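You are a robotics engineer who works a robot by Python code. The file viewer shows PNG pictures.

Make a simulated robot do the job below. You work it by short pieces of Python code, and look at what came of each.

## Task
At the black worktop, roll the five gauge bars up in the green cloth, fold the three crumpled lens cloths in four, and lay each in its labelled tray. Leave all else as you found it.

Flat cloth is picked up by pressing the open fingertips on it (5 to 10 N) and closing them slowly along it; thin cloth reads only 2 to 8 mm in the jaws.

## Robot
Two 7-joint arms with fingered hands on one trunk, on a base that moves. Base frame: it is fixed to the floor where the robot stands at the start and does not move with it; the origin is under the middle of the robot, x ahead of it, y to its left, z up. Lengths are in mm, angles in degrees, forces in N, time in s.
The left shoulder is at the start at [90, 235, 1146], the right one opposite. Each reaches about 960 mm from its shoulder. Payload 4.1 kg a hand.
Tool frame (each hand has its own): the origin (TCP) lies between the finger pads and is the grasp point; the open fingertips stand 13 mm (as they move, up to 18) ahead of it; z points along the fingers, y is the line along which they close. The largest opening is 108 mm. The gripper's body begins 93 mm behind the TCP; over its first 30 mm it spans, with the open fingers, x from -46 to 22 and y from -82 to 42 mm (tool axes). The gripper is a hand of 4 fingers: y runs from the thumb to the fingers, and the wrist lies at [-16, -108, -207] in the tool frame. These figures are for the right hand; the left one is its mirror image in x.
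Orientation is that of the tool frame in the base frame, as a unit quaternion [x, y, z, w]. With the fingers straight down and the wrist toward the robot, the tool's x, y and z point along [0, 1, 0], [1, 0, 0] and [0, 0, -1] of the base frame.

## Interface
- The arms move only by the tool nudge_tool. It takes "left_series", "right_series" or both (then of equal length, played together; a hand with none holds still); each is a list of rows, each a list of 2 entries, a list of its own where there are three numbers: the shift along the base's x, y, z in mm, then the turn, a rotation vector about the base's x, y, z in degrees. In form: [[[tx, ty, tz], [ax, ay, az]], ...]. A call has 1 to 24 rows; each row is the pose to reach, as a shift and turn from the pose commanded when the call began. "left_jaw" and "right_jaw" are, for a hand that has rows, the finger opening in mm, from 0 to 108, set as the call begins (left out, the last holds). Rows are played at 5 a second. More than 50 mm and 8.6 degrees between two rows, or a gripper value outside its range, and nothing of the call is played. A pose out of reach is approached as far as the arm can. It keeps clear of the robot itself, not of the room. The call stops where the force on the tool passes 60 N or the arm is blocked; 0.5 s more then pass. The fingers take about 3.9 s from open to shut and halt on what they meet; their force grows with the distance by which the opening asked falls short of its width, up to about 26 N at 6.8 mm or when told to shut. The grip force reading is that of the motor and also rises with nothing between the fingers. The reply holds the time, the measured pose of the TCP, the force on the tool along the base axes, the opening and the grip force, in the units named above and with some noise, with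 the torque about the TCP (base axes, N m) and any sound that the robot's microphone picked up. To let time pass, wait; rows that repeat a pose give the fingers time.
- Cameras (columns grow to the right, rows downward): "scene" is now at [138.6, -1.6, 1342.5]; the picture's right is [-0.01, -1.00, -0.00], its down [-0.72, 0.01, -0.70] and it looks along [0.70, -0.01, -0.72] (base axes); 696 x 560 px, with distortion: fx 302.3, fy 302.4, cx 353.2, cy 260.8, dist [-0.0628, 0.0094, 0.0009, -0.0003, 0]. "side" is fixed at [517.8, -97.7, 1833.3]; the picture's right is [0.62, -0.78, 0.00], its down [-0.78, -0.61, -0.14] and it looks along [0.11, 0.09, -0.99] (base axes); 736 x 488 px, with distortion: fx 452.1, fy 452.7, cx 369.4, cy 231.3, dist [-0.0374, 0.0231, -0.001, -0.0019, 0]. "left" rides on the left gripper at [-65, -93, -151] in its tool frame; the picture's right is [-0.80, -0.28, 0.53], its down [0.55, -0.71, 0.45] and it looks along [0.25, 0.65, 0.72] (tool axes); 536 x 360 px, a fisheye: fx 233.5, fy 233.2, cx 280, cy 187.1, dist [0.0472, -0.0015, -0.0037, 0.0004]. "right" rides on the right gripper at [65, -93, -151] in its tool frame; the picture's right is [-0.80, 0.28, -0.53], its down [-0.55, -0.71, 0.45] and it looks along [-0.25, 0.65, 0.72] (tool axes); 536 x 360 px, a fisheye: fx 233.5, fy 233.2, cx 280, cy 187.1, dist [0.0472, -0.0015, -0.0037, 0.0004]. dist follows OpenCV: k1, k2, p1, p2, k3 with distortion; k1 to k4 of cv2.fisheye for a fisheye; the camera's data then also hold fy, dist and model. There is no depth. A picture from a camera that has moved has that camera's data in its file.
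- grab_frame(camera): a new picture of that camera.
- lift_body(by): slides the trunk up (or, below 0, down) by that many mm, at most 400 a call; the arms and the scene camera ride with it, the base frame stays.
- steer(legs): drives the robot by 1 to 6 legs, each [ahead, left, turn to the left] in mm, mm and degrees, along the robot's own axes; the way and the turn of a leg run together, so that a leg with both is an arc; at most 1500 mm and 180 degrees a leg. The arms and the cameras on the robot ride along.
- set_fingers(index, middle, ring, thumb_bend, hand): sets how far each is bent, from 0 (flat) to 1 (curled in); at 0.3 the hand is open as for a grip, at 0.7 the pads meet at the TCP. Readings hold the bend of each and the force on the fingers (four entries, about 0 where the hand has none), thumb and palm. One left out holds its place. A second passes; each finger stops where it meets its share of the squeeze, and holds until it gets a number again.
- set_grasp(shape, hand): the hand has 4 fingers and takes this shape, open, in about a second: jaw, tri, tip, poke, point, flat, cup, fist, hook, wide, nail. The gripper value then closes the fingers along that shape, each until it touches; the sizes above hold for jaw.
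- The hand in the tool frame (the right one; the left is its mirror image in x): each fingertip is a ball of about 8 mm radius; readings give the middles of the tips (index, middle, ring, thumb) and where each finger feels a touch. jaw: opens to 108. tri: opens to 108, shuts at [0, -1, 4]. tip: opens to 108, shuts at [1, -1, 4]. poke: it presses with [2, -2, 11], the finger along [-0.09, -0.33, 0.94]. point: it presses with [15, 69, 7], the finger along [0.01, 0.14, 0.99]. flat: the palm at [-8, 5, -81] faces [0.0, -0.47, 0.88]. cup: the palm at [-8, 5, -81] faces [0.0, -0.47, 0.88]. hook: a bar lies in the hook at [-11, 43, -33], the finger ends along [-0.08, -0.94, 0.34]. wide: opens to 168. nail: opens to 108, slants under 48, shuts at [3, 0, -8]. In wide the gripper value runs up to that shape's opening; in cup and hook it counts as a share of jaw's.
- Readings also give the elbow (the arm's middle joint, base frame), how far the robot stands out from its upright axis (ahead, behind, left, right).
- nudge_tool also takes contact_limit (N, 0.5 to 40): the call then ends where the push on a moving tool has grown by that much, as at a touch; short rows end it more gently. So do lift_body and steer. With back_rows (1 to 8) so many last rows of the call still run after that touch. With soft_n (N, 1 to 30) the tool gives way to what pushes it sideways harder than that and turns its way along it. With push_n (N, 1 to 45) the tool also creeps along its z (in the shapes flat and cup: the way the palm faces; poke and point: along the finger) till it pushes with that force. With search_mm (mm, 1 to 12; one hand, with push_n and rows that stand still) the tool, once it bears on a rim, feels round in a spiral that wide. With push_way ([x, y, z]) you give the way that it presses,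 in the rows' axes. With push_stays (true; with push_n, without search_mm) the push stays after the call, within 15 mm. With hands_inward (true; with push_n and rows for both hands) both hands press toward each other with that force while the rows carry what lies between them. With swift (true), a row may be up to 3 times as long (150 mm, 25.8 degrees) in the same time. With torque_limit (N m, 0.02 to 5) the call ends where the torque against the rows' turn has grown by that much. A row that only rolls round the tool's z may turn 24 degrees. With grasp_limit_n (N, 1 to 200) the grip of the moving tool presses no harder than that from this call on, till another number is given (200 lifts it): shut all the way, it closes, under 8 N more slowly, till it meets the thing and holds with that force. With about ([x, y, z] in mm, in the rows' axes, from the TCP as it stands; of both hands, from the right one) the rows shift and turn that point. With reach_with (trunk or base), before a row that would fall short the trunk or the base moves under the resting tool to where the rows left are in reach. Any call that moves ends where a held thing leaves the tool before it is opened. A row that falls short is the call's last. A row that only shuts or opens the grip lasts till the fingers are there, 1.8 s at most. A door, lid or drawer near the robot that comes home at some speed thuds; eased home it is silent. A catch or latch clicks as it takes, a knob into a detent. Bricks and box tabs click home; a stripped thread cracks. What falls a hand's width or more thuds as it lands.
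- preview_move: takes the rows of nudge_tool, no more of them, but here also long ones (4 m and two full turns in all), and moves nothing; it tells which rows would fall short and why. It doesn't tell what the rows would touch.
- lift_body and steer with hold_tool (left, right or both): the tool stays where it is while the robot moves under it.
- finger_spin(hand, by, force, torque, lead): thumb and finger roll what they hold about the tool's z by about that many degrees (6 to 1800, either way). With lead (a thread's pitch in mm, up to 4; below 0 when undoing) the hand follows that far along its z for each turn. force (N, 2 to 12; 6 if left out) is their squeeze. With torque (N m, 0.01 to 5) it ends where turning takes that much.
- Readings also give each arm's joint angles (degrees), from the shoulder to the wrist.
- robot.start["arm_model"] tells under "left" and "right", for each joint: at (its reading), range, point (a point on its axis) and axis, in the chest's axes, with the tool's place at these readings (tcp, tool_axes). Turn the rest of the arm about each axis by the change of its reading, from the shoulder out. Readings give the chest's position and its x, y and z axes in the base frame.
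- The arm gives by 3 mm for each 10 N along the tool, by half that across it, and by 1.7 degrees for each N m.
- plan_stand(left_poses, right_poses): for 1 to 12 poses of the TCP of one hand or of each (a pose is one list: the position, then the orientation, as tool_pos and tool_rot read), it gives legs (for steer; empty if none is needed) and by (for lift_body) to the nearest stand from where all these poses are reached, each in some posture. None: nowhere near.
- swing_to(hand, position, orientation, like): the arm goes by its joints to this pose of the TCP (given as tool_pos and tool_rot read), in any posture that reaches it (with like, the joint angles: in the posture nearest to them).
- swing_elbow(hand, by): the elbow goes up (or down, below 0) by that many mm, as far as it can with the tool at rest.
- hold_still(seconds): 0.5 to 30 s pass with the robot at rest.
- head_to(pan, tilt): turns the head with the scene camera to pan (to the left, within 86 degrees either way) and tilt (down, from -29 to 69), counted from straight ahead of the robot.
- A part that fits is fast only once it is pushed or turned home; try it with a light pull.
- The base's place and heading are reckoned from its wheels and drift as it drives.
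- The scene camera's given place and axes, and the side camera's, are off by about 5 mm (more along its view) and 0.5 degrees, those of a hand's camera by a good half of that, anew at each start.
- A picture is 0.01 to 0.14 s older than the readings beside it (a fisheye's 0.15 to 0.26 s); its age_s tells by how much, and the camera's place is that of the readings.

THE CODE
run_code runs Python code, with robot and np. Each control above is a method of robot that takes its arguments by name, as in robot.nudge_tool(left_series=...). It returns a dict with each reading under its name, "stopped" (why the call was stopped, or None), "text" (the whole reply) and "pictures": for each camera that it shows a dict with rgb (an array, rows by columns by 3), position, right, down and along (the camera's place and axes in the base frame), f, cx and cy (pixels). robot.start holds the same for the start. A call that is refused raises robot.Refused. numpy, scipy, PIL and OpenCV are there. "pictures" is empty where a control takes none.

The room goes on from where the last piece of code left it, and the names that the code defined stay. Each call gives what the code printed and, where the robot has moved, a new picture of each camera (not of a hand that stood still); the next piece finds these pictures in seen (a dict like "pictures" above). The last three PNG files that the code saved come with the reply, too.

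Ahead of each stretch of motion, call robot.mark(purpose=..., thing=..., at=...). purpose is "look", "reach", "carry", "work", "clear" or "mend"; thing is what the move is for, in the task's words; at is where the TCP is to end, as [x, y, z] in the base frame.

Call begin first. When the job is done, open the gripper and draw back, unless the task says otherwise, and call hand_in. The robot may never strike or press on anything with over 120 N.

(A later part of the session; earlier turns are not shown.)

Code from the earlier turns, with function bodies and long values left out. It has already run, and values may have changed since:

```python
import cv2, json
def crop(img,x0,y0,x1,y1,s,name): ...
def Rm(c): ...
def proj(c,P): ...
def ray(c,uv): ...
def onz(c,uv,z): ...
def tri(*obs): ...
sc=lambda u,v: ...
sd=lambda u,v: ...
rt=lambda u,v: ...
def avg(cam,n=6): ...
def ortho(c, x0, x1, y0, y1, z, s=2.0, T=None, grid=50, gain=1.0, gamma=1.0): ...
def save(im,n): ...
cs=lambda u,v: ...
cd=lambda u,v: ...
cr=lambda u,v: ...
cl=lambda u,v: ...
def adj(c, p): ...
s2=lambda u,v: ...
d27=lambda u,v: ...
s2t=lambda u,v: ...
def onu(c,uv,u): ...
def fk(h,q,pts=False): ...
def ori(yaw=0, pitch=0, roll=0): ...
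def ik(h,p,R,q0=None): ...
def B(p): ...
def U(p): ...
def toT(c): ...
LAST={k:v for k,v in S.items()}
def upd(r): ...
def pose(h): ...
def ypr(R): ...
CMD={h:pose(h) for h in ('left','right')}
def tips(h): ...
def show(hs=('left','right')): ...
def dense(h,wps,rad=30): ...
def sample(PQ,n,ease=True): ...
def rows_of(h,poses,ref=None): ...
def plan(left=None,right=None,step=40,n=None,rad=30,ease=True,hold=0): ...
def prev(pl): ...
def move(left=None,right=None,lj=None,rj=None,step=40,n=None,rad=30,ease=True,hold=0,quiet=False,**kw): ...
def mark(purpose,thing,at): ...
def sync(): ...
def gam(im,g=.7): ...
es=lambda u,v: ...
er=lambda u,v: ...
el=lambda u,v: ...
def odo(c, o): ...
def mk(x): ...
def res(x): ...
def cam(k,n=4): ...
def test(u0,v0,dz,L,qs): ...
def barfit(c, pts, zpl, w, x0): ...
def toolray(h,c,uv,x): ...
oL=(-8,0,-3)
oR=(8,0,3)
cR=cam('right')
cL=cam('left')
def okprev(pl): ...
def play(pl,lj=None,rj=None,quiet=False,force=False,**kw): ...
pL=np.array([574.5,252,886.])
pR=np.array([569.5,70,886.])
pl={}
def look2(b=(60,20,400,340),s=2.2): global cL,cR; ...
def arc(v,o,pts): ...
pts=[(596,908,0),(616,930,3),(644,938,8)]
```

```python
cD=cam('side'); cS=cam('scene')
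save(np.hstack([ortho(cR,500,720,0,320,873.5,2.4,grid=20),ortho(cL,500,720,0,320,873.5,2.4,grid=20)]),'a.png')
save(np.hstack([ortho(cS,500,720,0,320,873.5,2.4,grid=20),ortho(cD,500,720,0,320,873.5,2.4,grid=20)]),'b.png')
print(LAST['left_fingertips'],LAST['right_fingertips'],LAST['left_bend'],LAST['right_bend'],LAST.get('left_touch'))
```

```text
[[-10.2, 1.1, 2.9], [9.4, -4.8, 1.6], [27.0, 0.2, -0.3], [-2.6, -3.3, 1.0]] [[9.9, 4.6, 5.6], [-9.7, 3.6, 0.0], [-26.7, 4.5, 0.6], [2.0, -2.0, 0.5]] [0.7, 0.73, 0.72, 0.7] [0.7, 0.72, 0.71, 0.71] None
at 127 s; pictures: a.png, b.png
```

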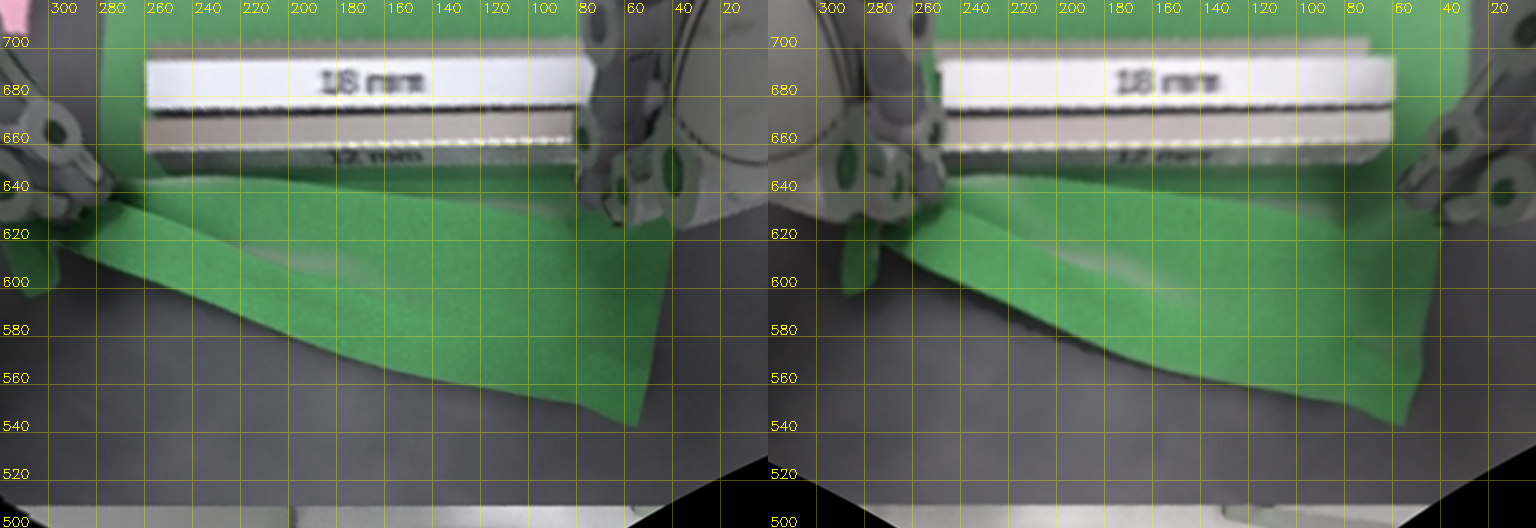

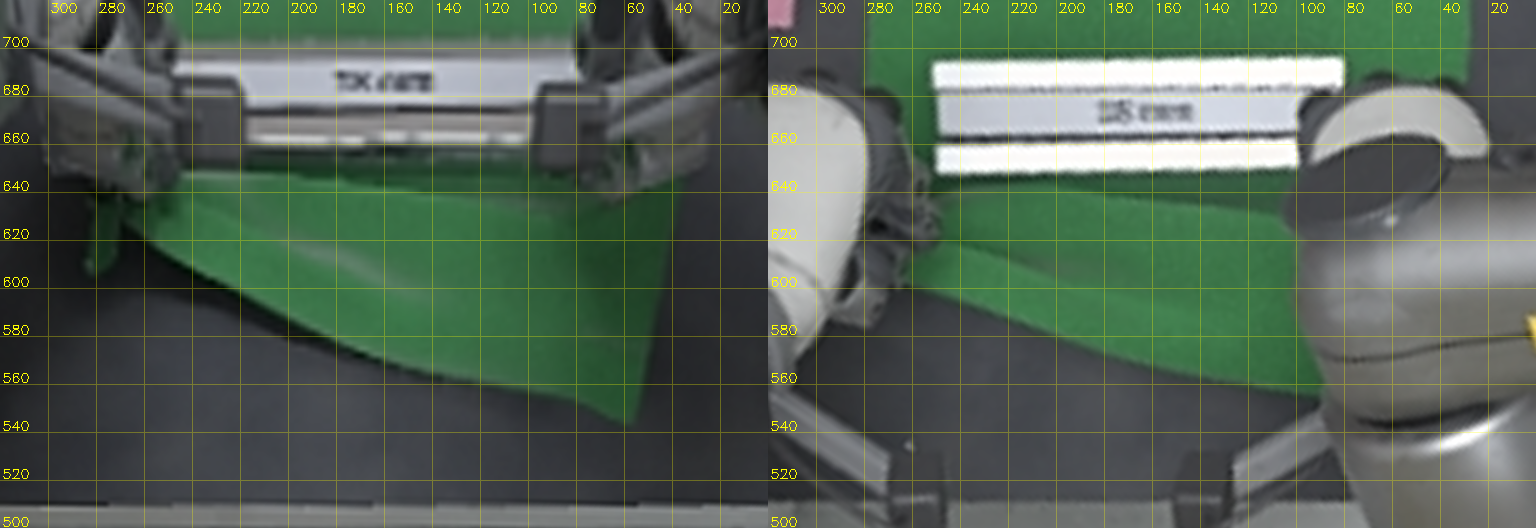

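```python
mark('mend','green cloth',(587,78,885))
oR2=(5,0,3)
move(right=[((592,76,915),oR2),((587,78,889),oR2)],rj=44,n=8,rad=8,quiet=True)
move(right=[((587,78,885),oR2)],n=1,hold=5,push_n=8)
print(tips('right'))
p,R=CMD['right']
r=play({'right':[(p+[14*min(1,(i+1)/8),0,0],R) for i in range(14)]},rj=0,push_n=8)
print(LAST['right_fingertips'])
look2((40,0,340,340),2.6)
```

```text
right joints allow a turn about the tool's z of: [60.0, -150.0]
right p [587.2  78.3 883.9] ypr [ 4.9 -0.1  3. ] F [ 1.1 -0.7  9.6] w 42.8 g 0.1 ff [0.0, 0.1, 0.1, 0.0, 0.0, 0.0] q [  86   46 -102  132 -145   75  -65] elb [ 573. -222. 1273.]
[[616.6  90.  880.2]
 [617.8  71.8 880.1]
 [619.3  53.4 882.6]
 [557.8  73.1 881. ]]
right joints allow a turn about the tool's z of: [60.0, -150.0]
right p [600.   78.8 882.5] ypr [5.1 0.1 3.2] F [-2.3  1.1  8.5] w 1.8 g 25.9 ff [0.1, 0.1, 0.0, 0.1, 0.0, 0.0] q [  86   46 -102  129 -144   72  -66] elb [ 571. -225. 1276.]
[[9.5, 1.7, 4.9], [-10.3, 10.5, 2.3], [-26.5, 0.8, 0.5], [1.1, -10.0, 1.9]]
at 134 s; pictures: scene, right, side, a.png
```

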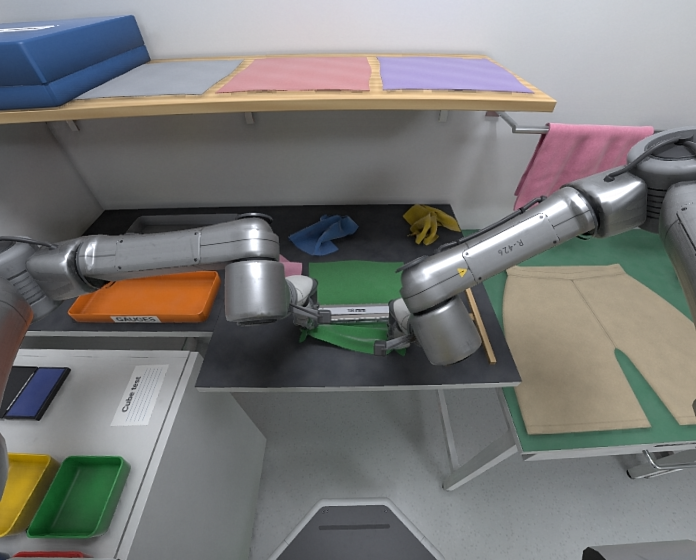

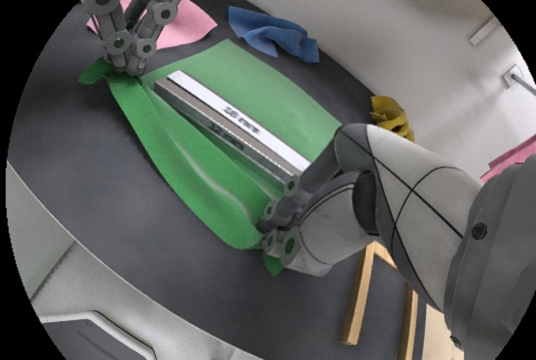

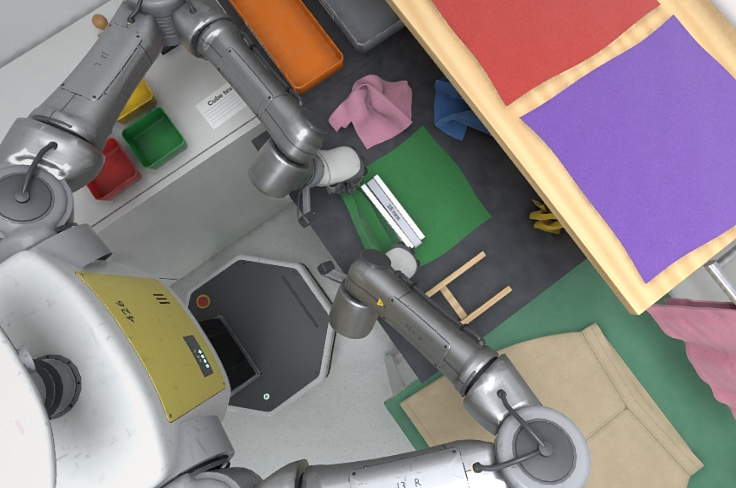

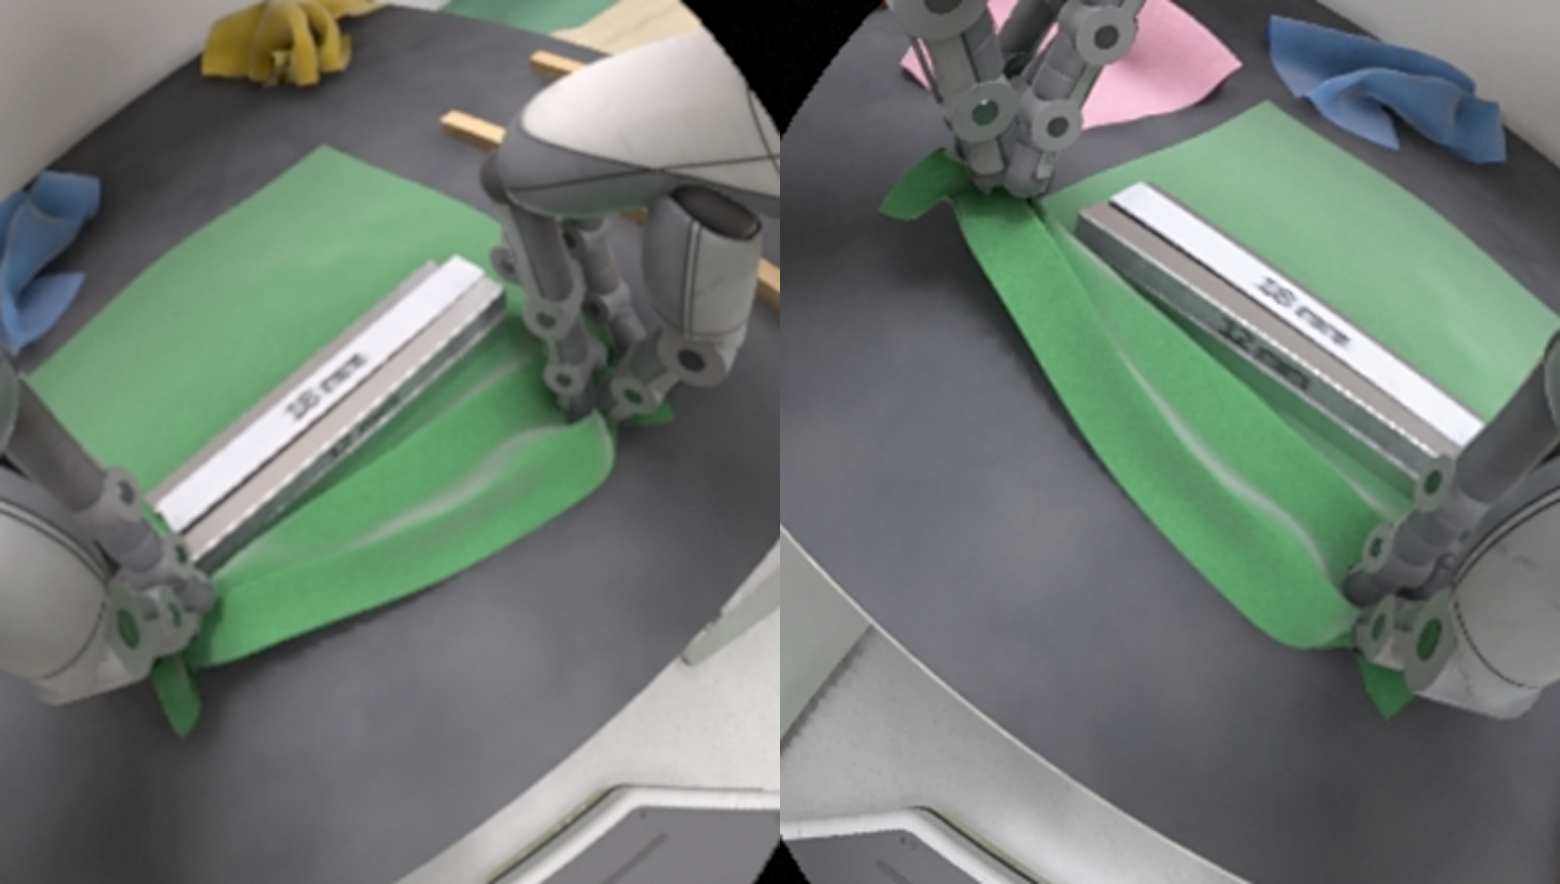

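```python
mark('work','green cloth',(672,72,915))
move(left=[((618,252,929),(-8,4,-3)),((646,252,938),(-8,10,-3))],right=[((606,76,906),(5,2,3)),((622,73,922),(6,6,3)),((646,72,929),(8,10,3))],n=9,rad=8)
look2((40,0,340,340),2.6)
```

```text
STOPPED: stopped in row 6 (right hand): the held thing left the tool; the commanded pose is now the measured one
left joints allow a turn about the tool's z of: [40.0, -300.0]|right joints allow a turn about the tool's z of: [300.0, -140.0]|stopped in row 6 (right hand): the held thing left the tool; the commanded pose is now the measured one
left p [631.9 252.5 933.3] ypr [-8.2  6.8 -2.9] F [-0.9  2.   1.5] w 0.0 g 26.4 ff [0.0, 0.0, 0.0, 0.1, 0.0, 0.1] q [  64   50  -64  122 -130   82 -104] elb [ 526.  622. 1174.]
right p [619.7  72.9 914.2] ypr [5.7 5.  2.6] F [-0.8  1.6 -0.3] w 0.7 g 25.8 ff [0.1, 0.0, 0.0, 0.0, 0.1, 0.0] q [  92   50 -102  125 -132   64  -76] elb [ 561. -237. 1317.]
at 135 s; pictures: scene, right, left, side, a.png
```

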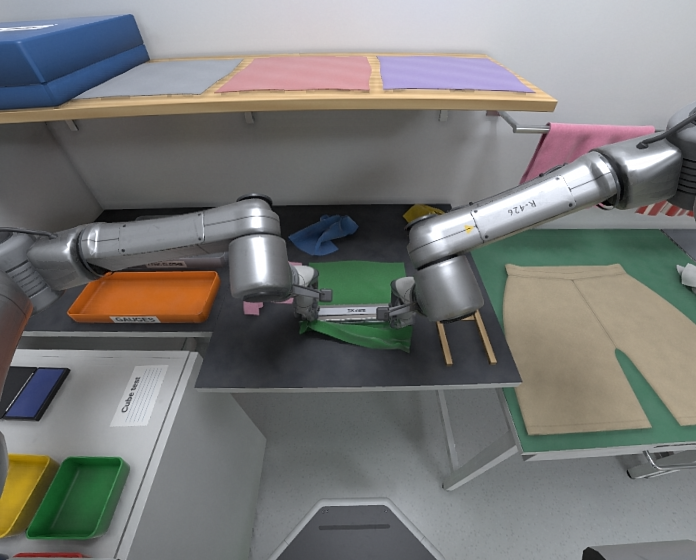

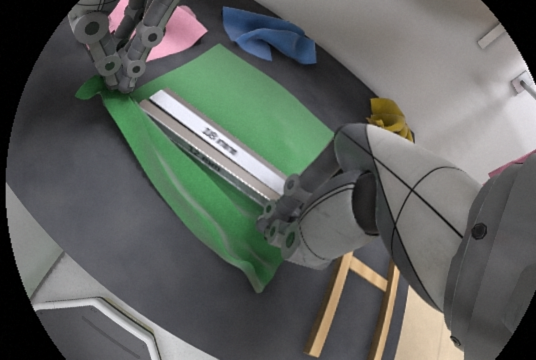

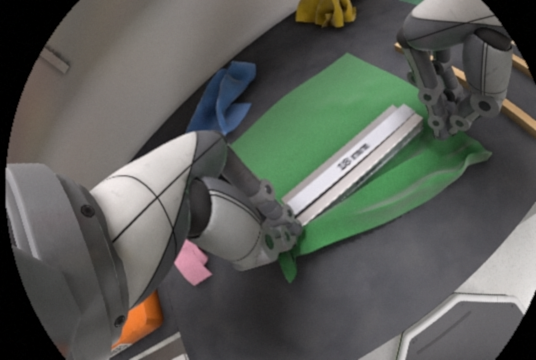

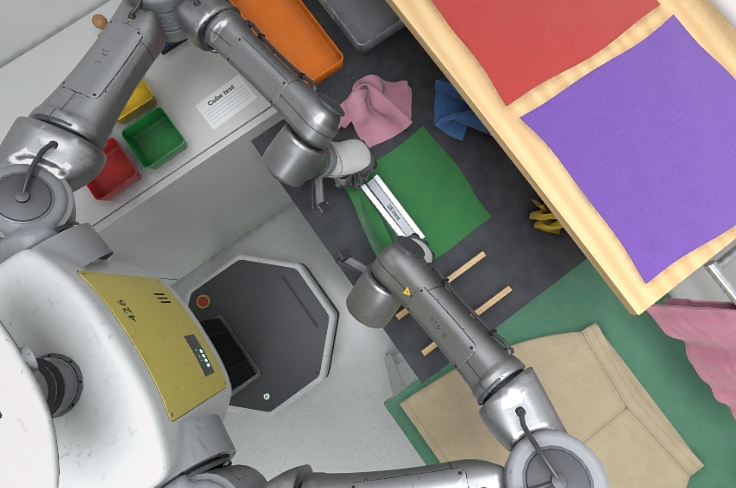

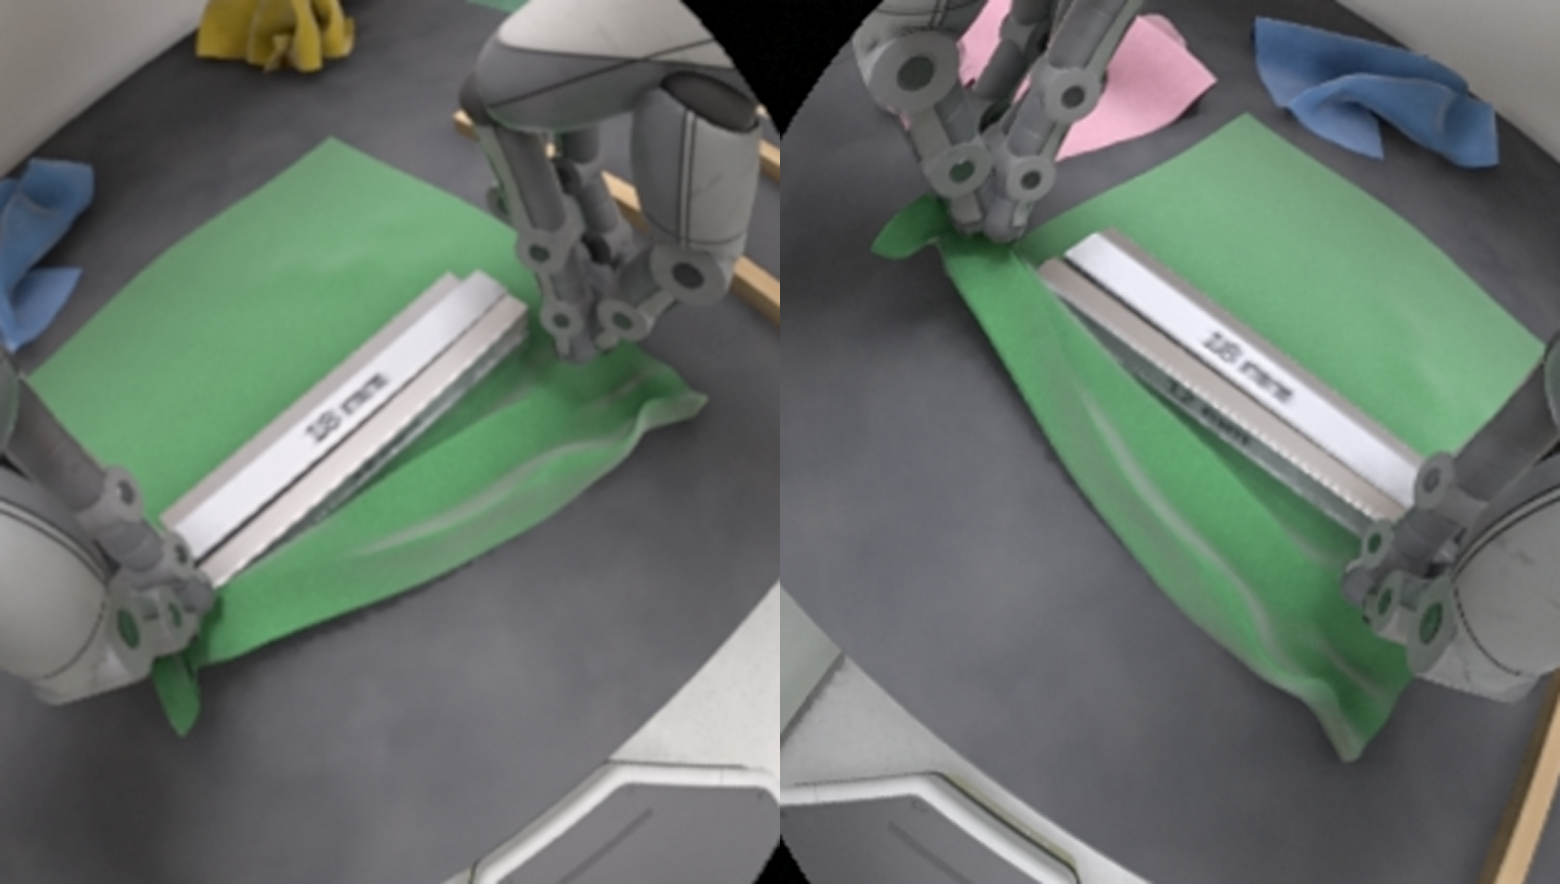

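```python
cD=cam('side'); cS=cam('scene')
save(ortho(cR,520,700,20,300,875,5,grid=10),'a.png'); save(ortho(cL,520,700,20,300,875,5,grid=10),'b.png')
crop(gam(cR['rgb']),60,30,200,170,8,'c.png')
print(tips('left'))
```

```text
[[631.3 242.1 930.8]
 [628.3 262.4 931.8]
 [635.8 279.2 932.2]
 [628.2 250.3 932.8]]
at 135 s; pictures: a.png, b.png, c.png
```

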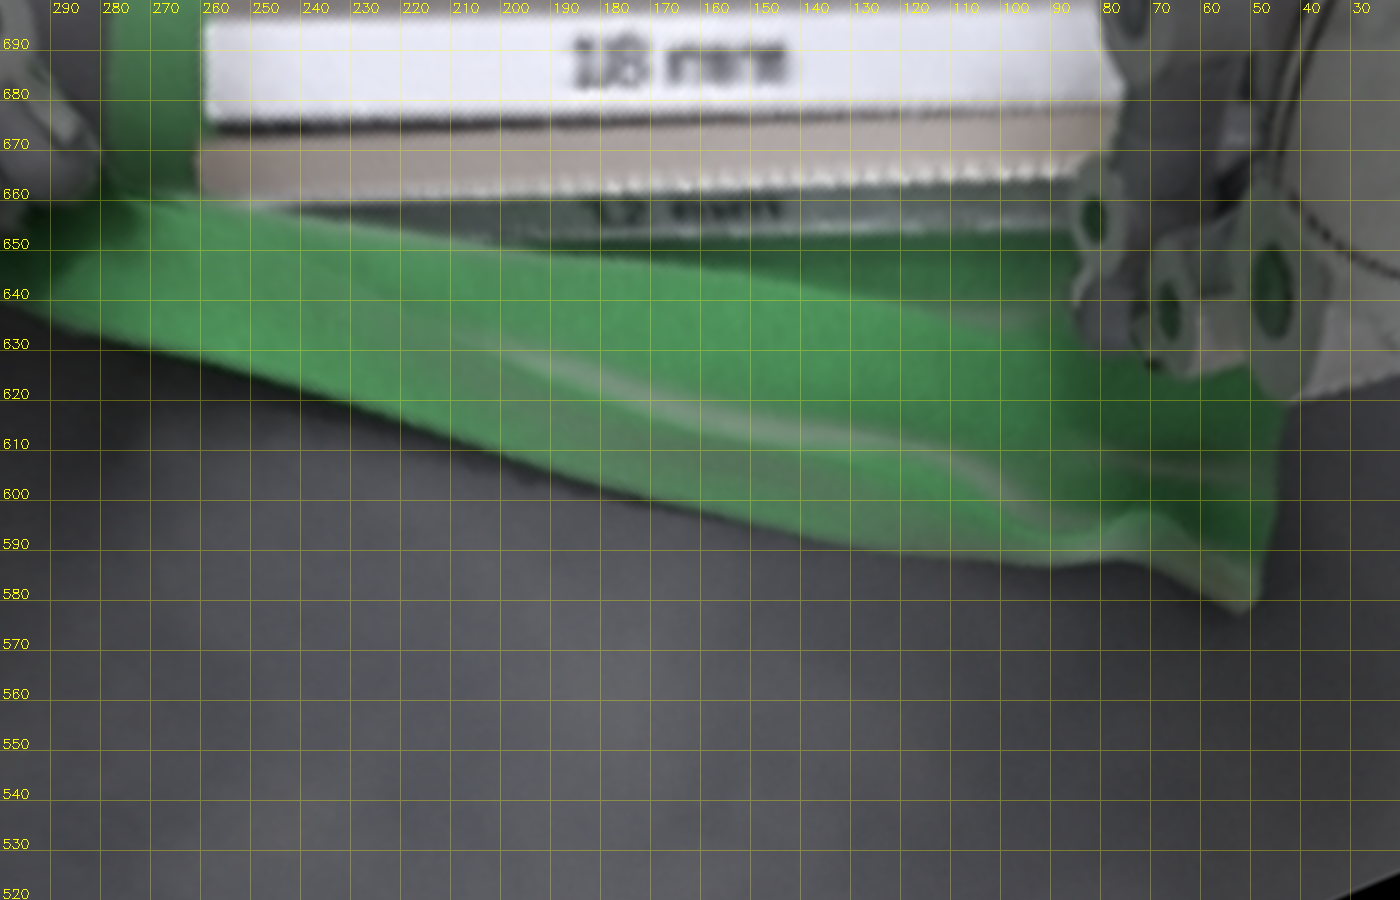

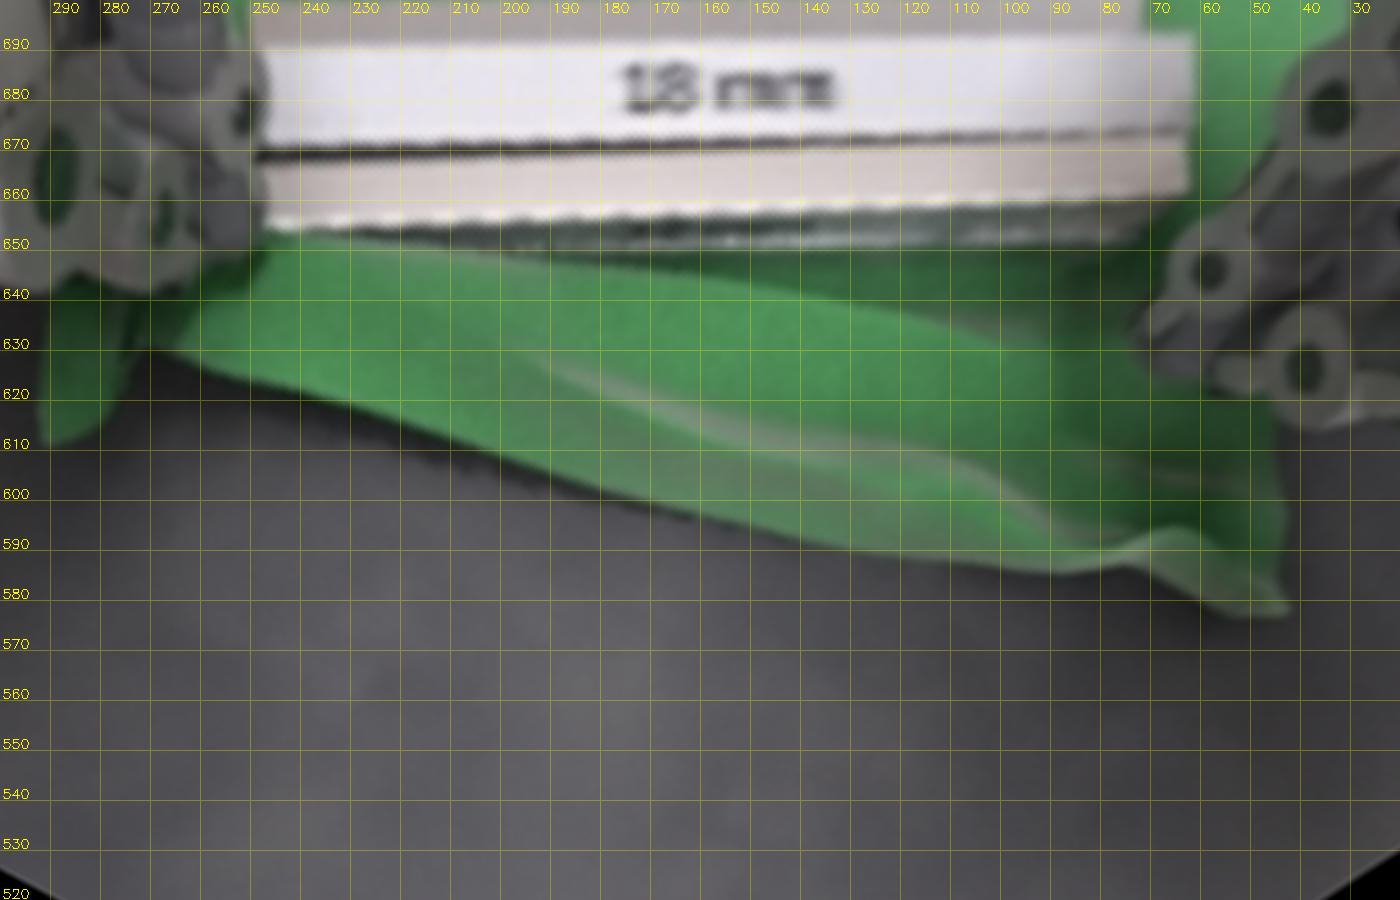

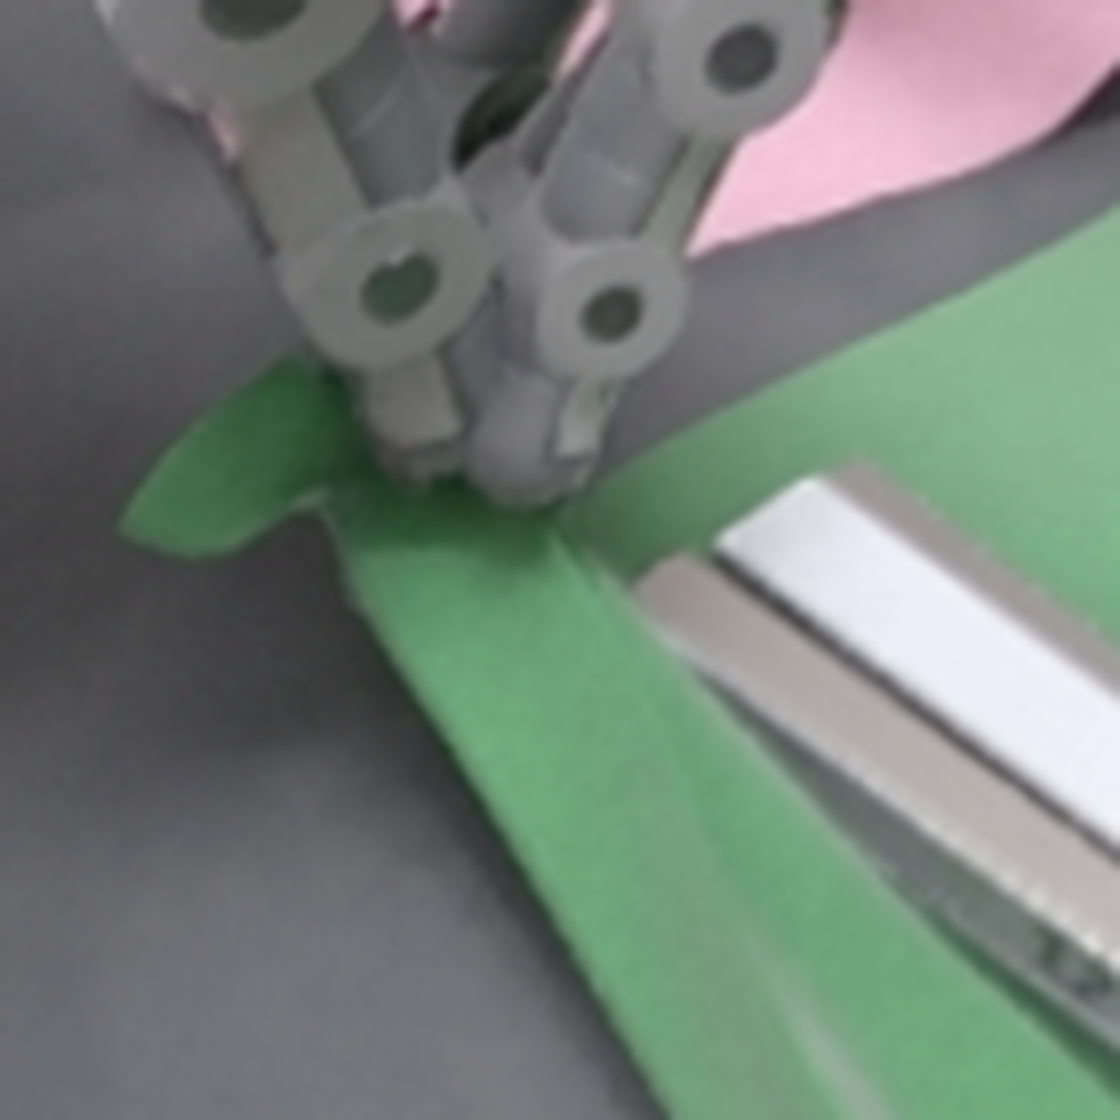

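```python
cR=cam('right',8); cL=cam('left',8); cS=cam('scene',8)
def zoom(c,P,half,s,g=.8):
    u,v=proj(c,np.array(P,float)); h,w=c['rgb'].shape[:2]
    M=np.array([[s,0,-(u-half)*s],[0,s,-(v-half)*s]])
    return gam(cv2.warpAffine(c['rgb'],M,(int(2*half*s),int(2*half*s)),flags=cv2.INTER_CUBIC),g)
save(np.hstack([zoom(cL,(595,80,880),45,8,.7),zoom(cR,(595,80,880),45,8,.7)]),'a.png')
save(zoom(cS,(600,150,880),70,8,.7),'b.png')
pp=lambda c,u,v,z=875:(c,proj(c,np.array([u,v,z],float)))
print('ear',tri((cR,(75,95.6)),pp(cL,611,292)))
print('corner',tri(pp(cR,577.5,51),pp(cL,577.5,42.5)))
print('loop',tri(pp(cR,597.5,70),pp(cL,594.5,65)))
```

```text
ear (array([598.5, 274.2, 921.6]), array([0.7, 0.7]))
corner (array([573.7,  58.4, 896.5]), array([0.9, 0.9]))
loop (array([591.9,  74.3, 890.5]), array([0.7, 0.7]))
at 135 s; pictures: a.png, b.png
```

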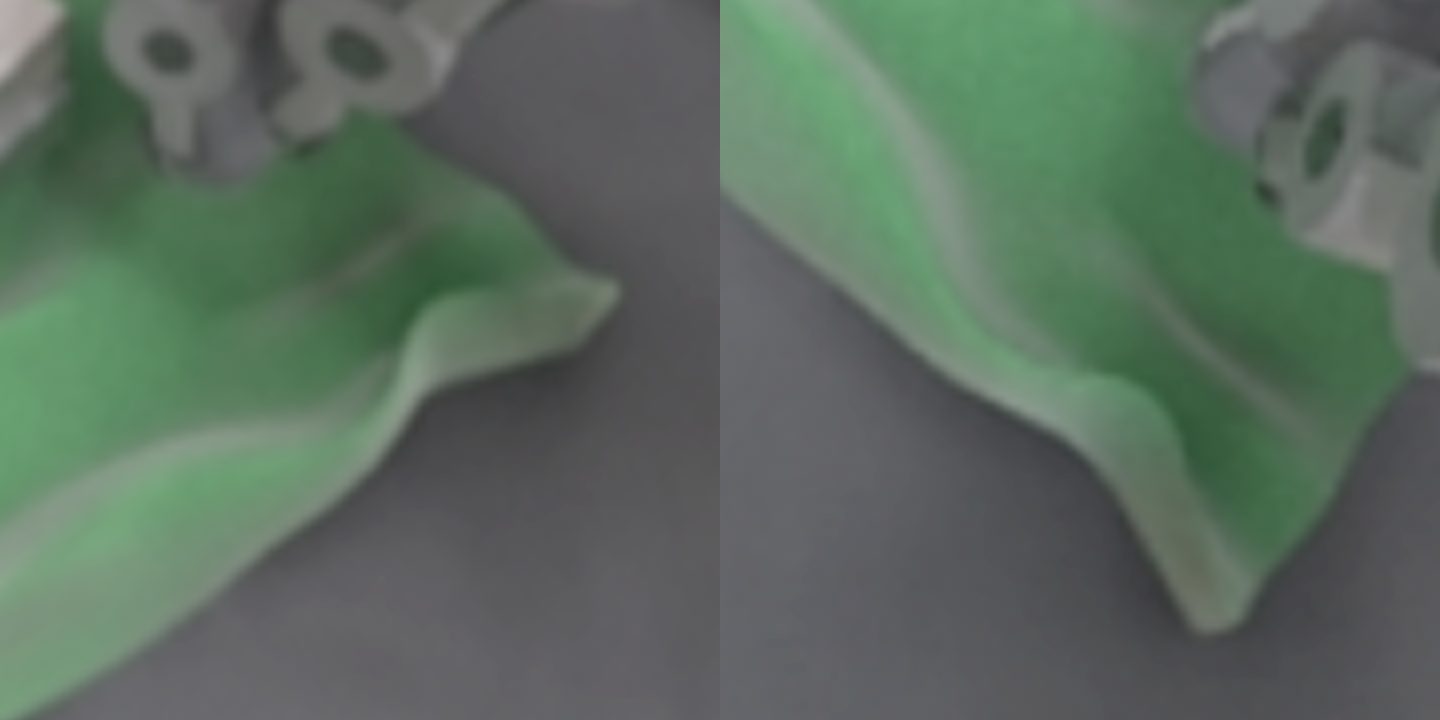

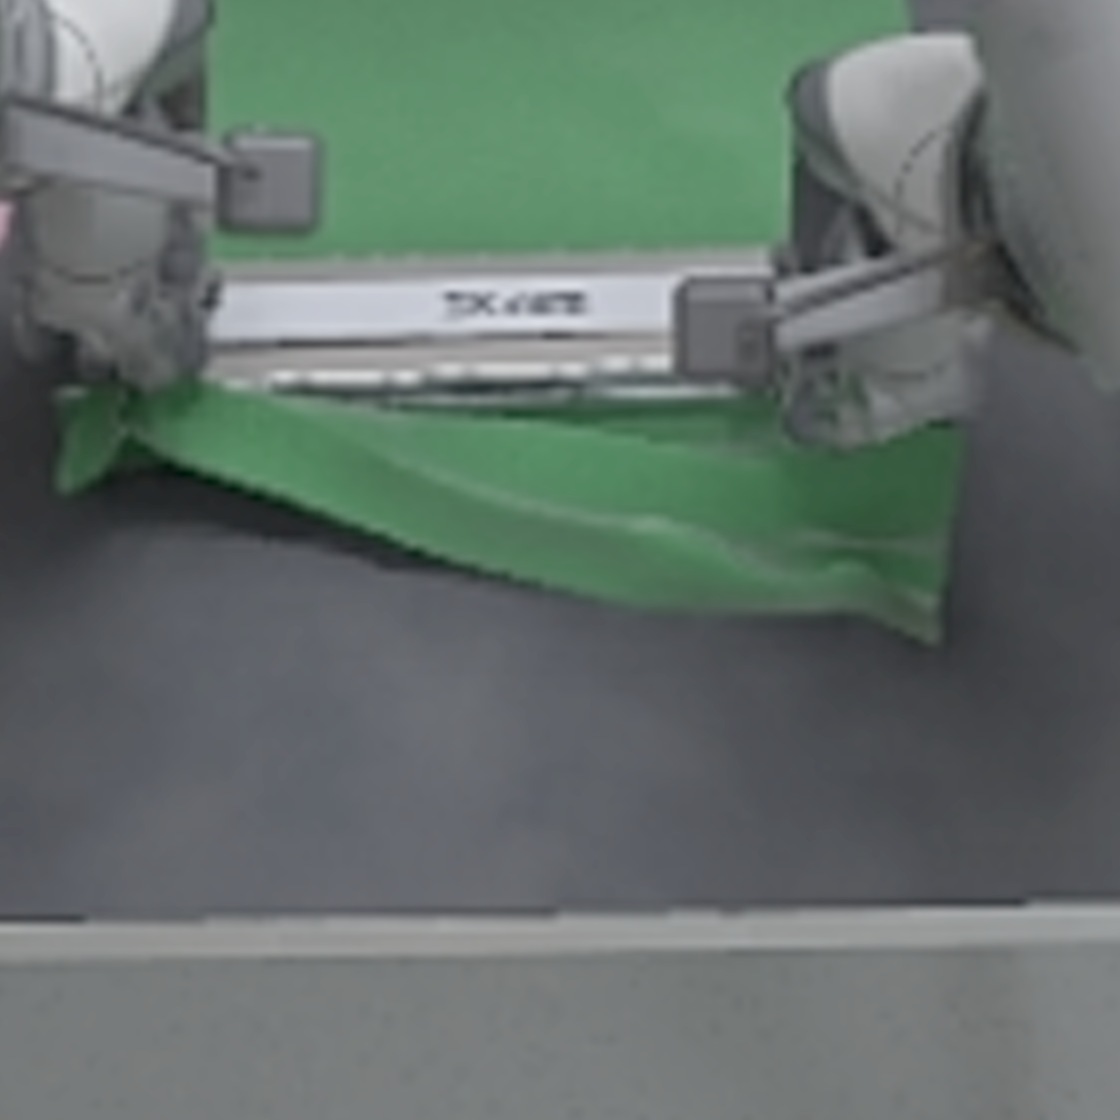

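```python
mark('mend','green cloth',(591,80,885))
r=upd(robot.set_grasp(shape='tip',hand='right')); print(LAST['right_fingertips'],LAST['right_grip_width'])
oR2=(0,0,0)
move(right=[((596,80,922),oR2),((592,80,908),oR2)],rj=30,n=12,rad=5)
print(LAST['right_fingertips'],tips('right'))
look2((40,0,340,340),2.6)
```

```text
[[1.9, 61.4, 3.6], [-9.5, -5.4, -47.9], [-25.7, -10.3, -56.7], [-7.1, -58.2, 2.8]] 99.7
right joints allow a turn about the tool's z of: [40.0, -150.0]
right p [592.1  80.5 908.2] ypr [ 0.2  0.1 -0.2] F [-0.6 -0.7  0.3] w 29.5 g 0.1 ff [0.0, 0.0, 0.0, 0.0, 0.1, 0.1] q [  90   44 -100  131 -138   80  -63] elb [ 580. -200. 1295.]
[[0.4, 22.0, 3.4], [-8.6, -3.9, -52.2], [-26.3, -8.1, -59.2], [-1.2, -22.4, 2.7]] [[614.1  80.9 904.7]
 [588.3  72.  960.4]
 [584.2  54.3 967.5]
 [569.7  79.2 905.6]]
at 139 s; pictures: scene, right, side, a.png
```

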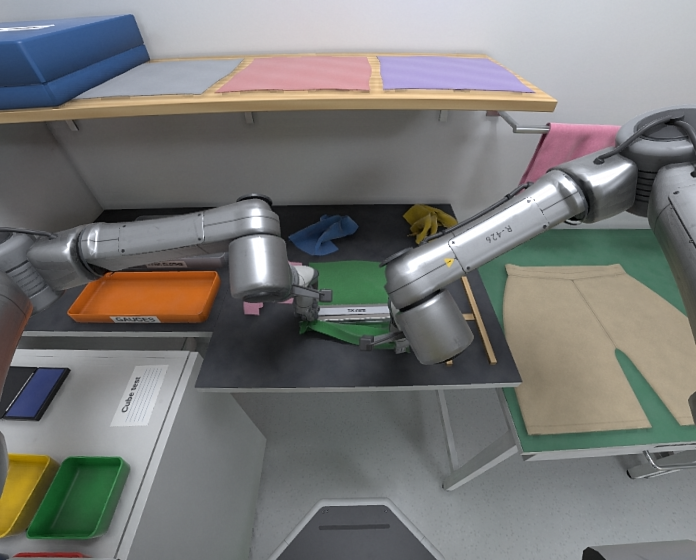

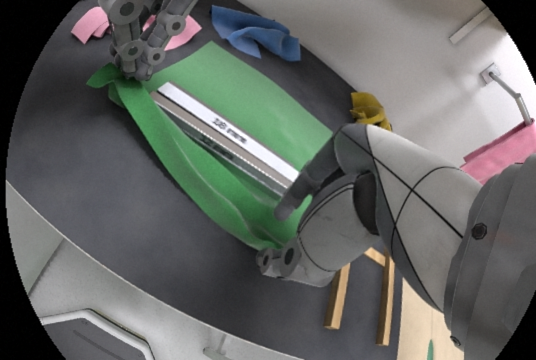

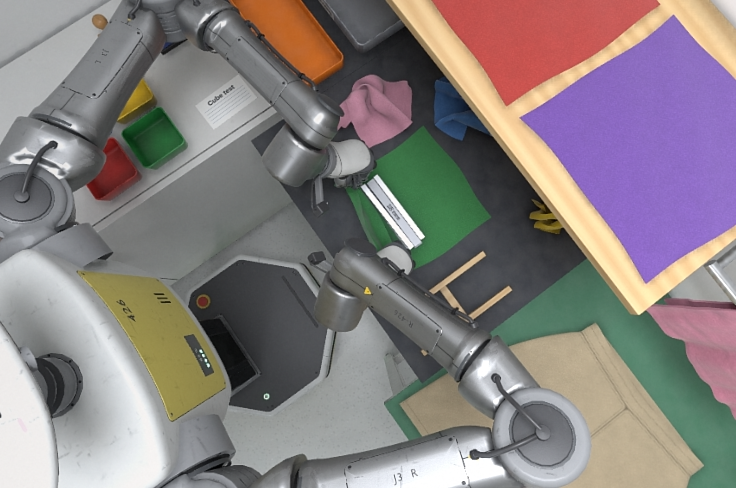

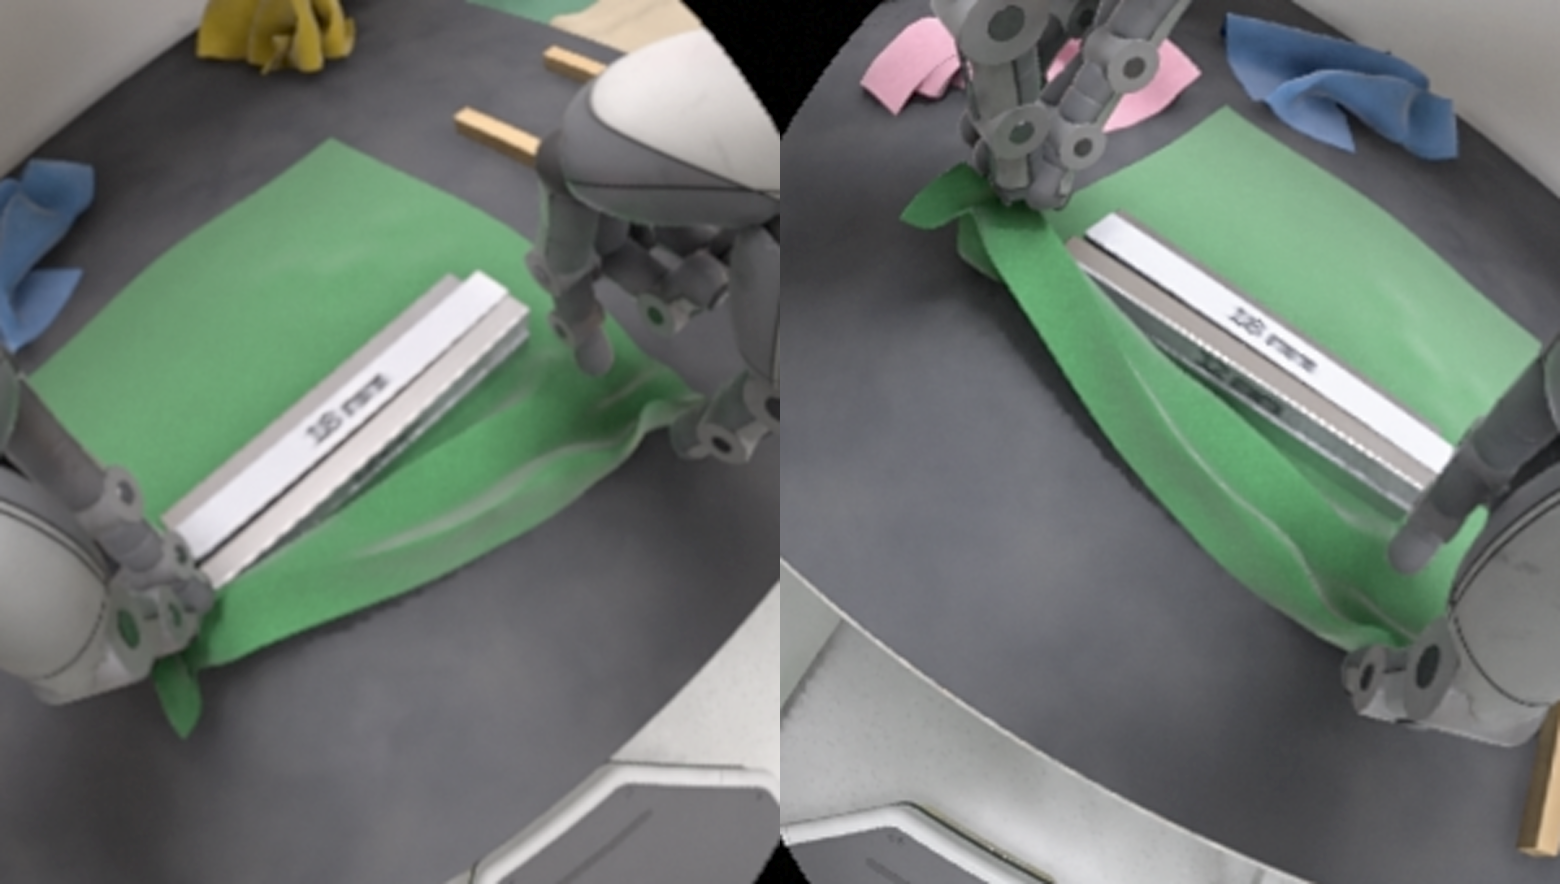

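```python
move(right=[((590,77,884.5),oR2)],n=4,quiet=True)
move(right=[CMD['right']],n=1,hold=9,rj=0,push_n=3,grasp_limit_n=12)
print(LAST['right_fingertips'])
cL1=cam('left')
p,R=CMD['right']
move(right=[(p+[6,0,20],R)],n=4)
print(LAST['right_fingertips'])
cL=cam('left'); cR=cam('right')
save(np.hstack([zoom(cL1,(595,80,885),45,8,.7),zoom(cL,(595,80,885),45,8,.7)]),'a.png')
```

```text
right joints allow a turn about the tool's z of: [30.0, -150.0]
right p [589.7  77.4 883.9] ypr [ 0.2  0.2 -0.1] F [0.9 0.9 2.3] w 0.0 g 11.8 ff [0.1, 0.0, 0.0, 0.0, 0.0, 0.0] q [  87   42 -102  130 -141   80  -62] elb [ 582. -200. 1274.]
[[6.4, 4.8, 5.0], [-8.9, -1.7, -64.0], [-27.1, -3.9, -70.3], [0.5, -7.5, 4.5]]
right joints allow a turn about the tool's z of: [40.0, -150.0]
right p [595.4  77.5 902.9] ypr [ 0.2  0.2 -0.1] F [-0.5 -1.1 -1.9] w 0.0 g 12.2 ff [0.0, 0.0, 0.0, 0.0, 0.0, 0.0] q [  89   44 -101  130 -138   79  -63] elb [ 579. -204. 1291.]
[[6.4, 4.8, 5.0], [-8.9, -1.7, -64.0], [-27.1, -3.9, -70.3], [0.5, -7.5, 4.5]]
at 146 s; pictures: scene, right, side, a.png
```

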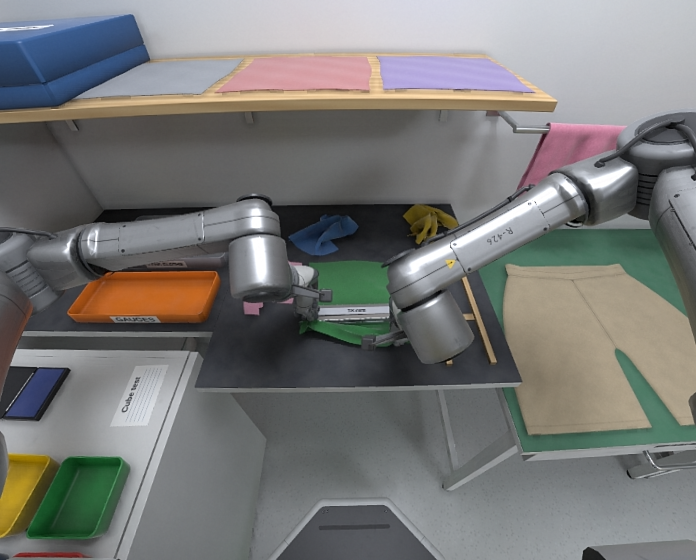

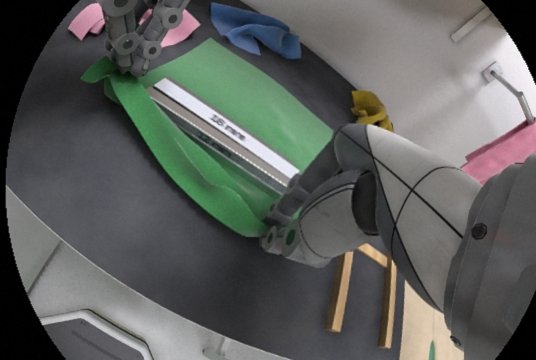

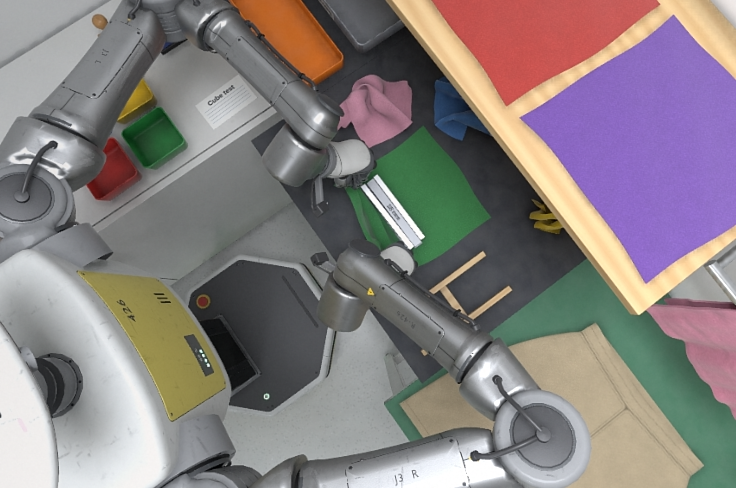

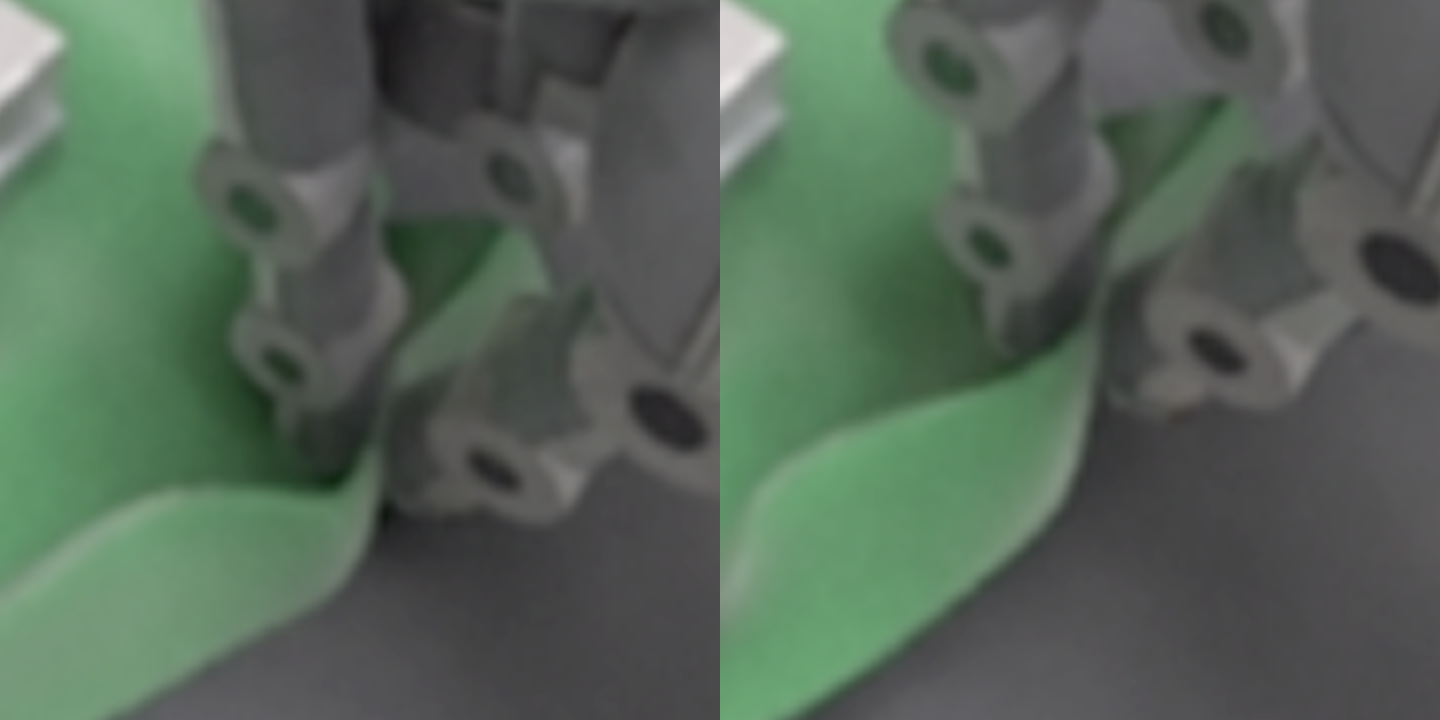

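```python
mark('work','green cloth',(672,76,914))
move(left=[((634,252,934),(-8,7,-3)),((646,252,936),(-8,10,-3))],right=[((616,76,922),(3,4,0)),((646,75,930),(5,10,0))],n=9,rad=8)
look2((40,0,340,340),2.6)
```

```text
left joints allow a turn about the tool's z of: [40.0, -300.0]|right joints allow a turn about the tool's z of: [320.0, -40.0]
left p [645.6 252.1 936. ] ypr [-7.9  9.9 -3. ] F [-0.6  0.8  2.5] w 0.0 g 26.3 ff [0.1, 0.1, 0.0, 0.0, 0.0, 0.0] q [  65   50  -64  117 -125   81 -108] elb [ 530.  618. 1178.]
right p [646.2  74.8 928.8] ypr [4.7 9.5 0.4] F [-0.   0.7  0.9] w 0.0 g 12.0 ff [0.1, 0.0, 0.1, 0.0, 0.0, 0.1] q [  94   50 -101  117 -120   61  -86] elb [ 562. -231. 1330.]
at 148 s; pictures: scene, right, left, side, a.png
```

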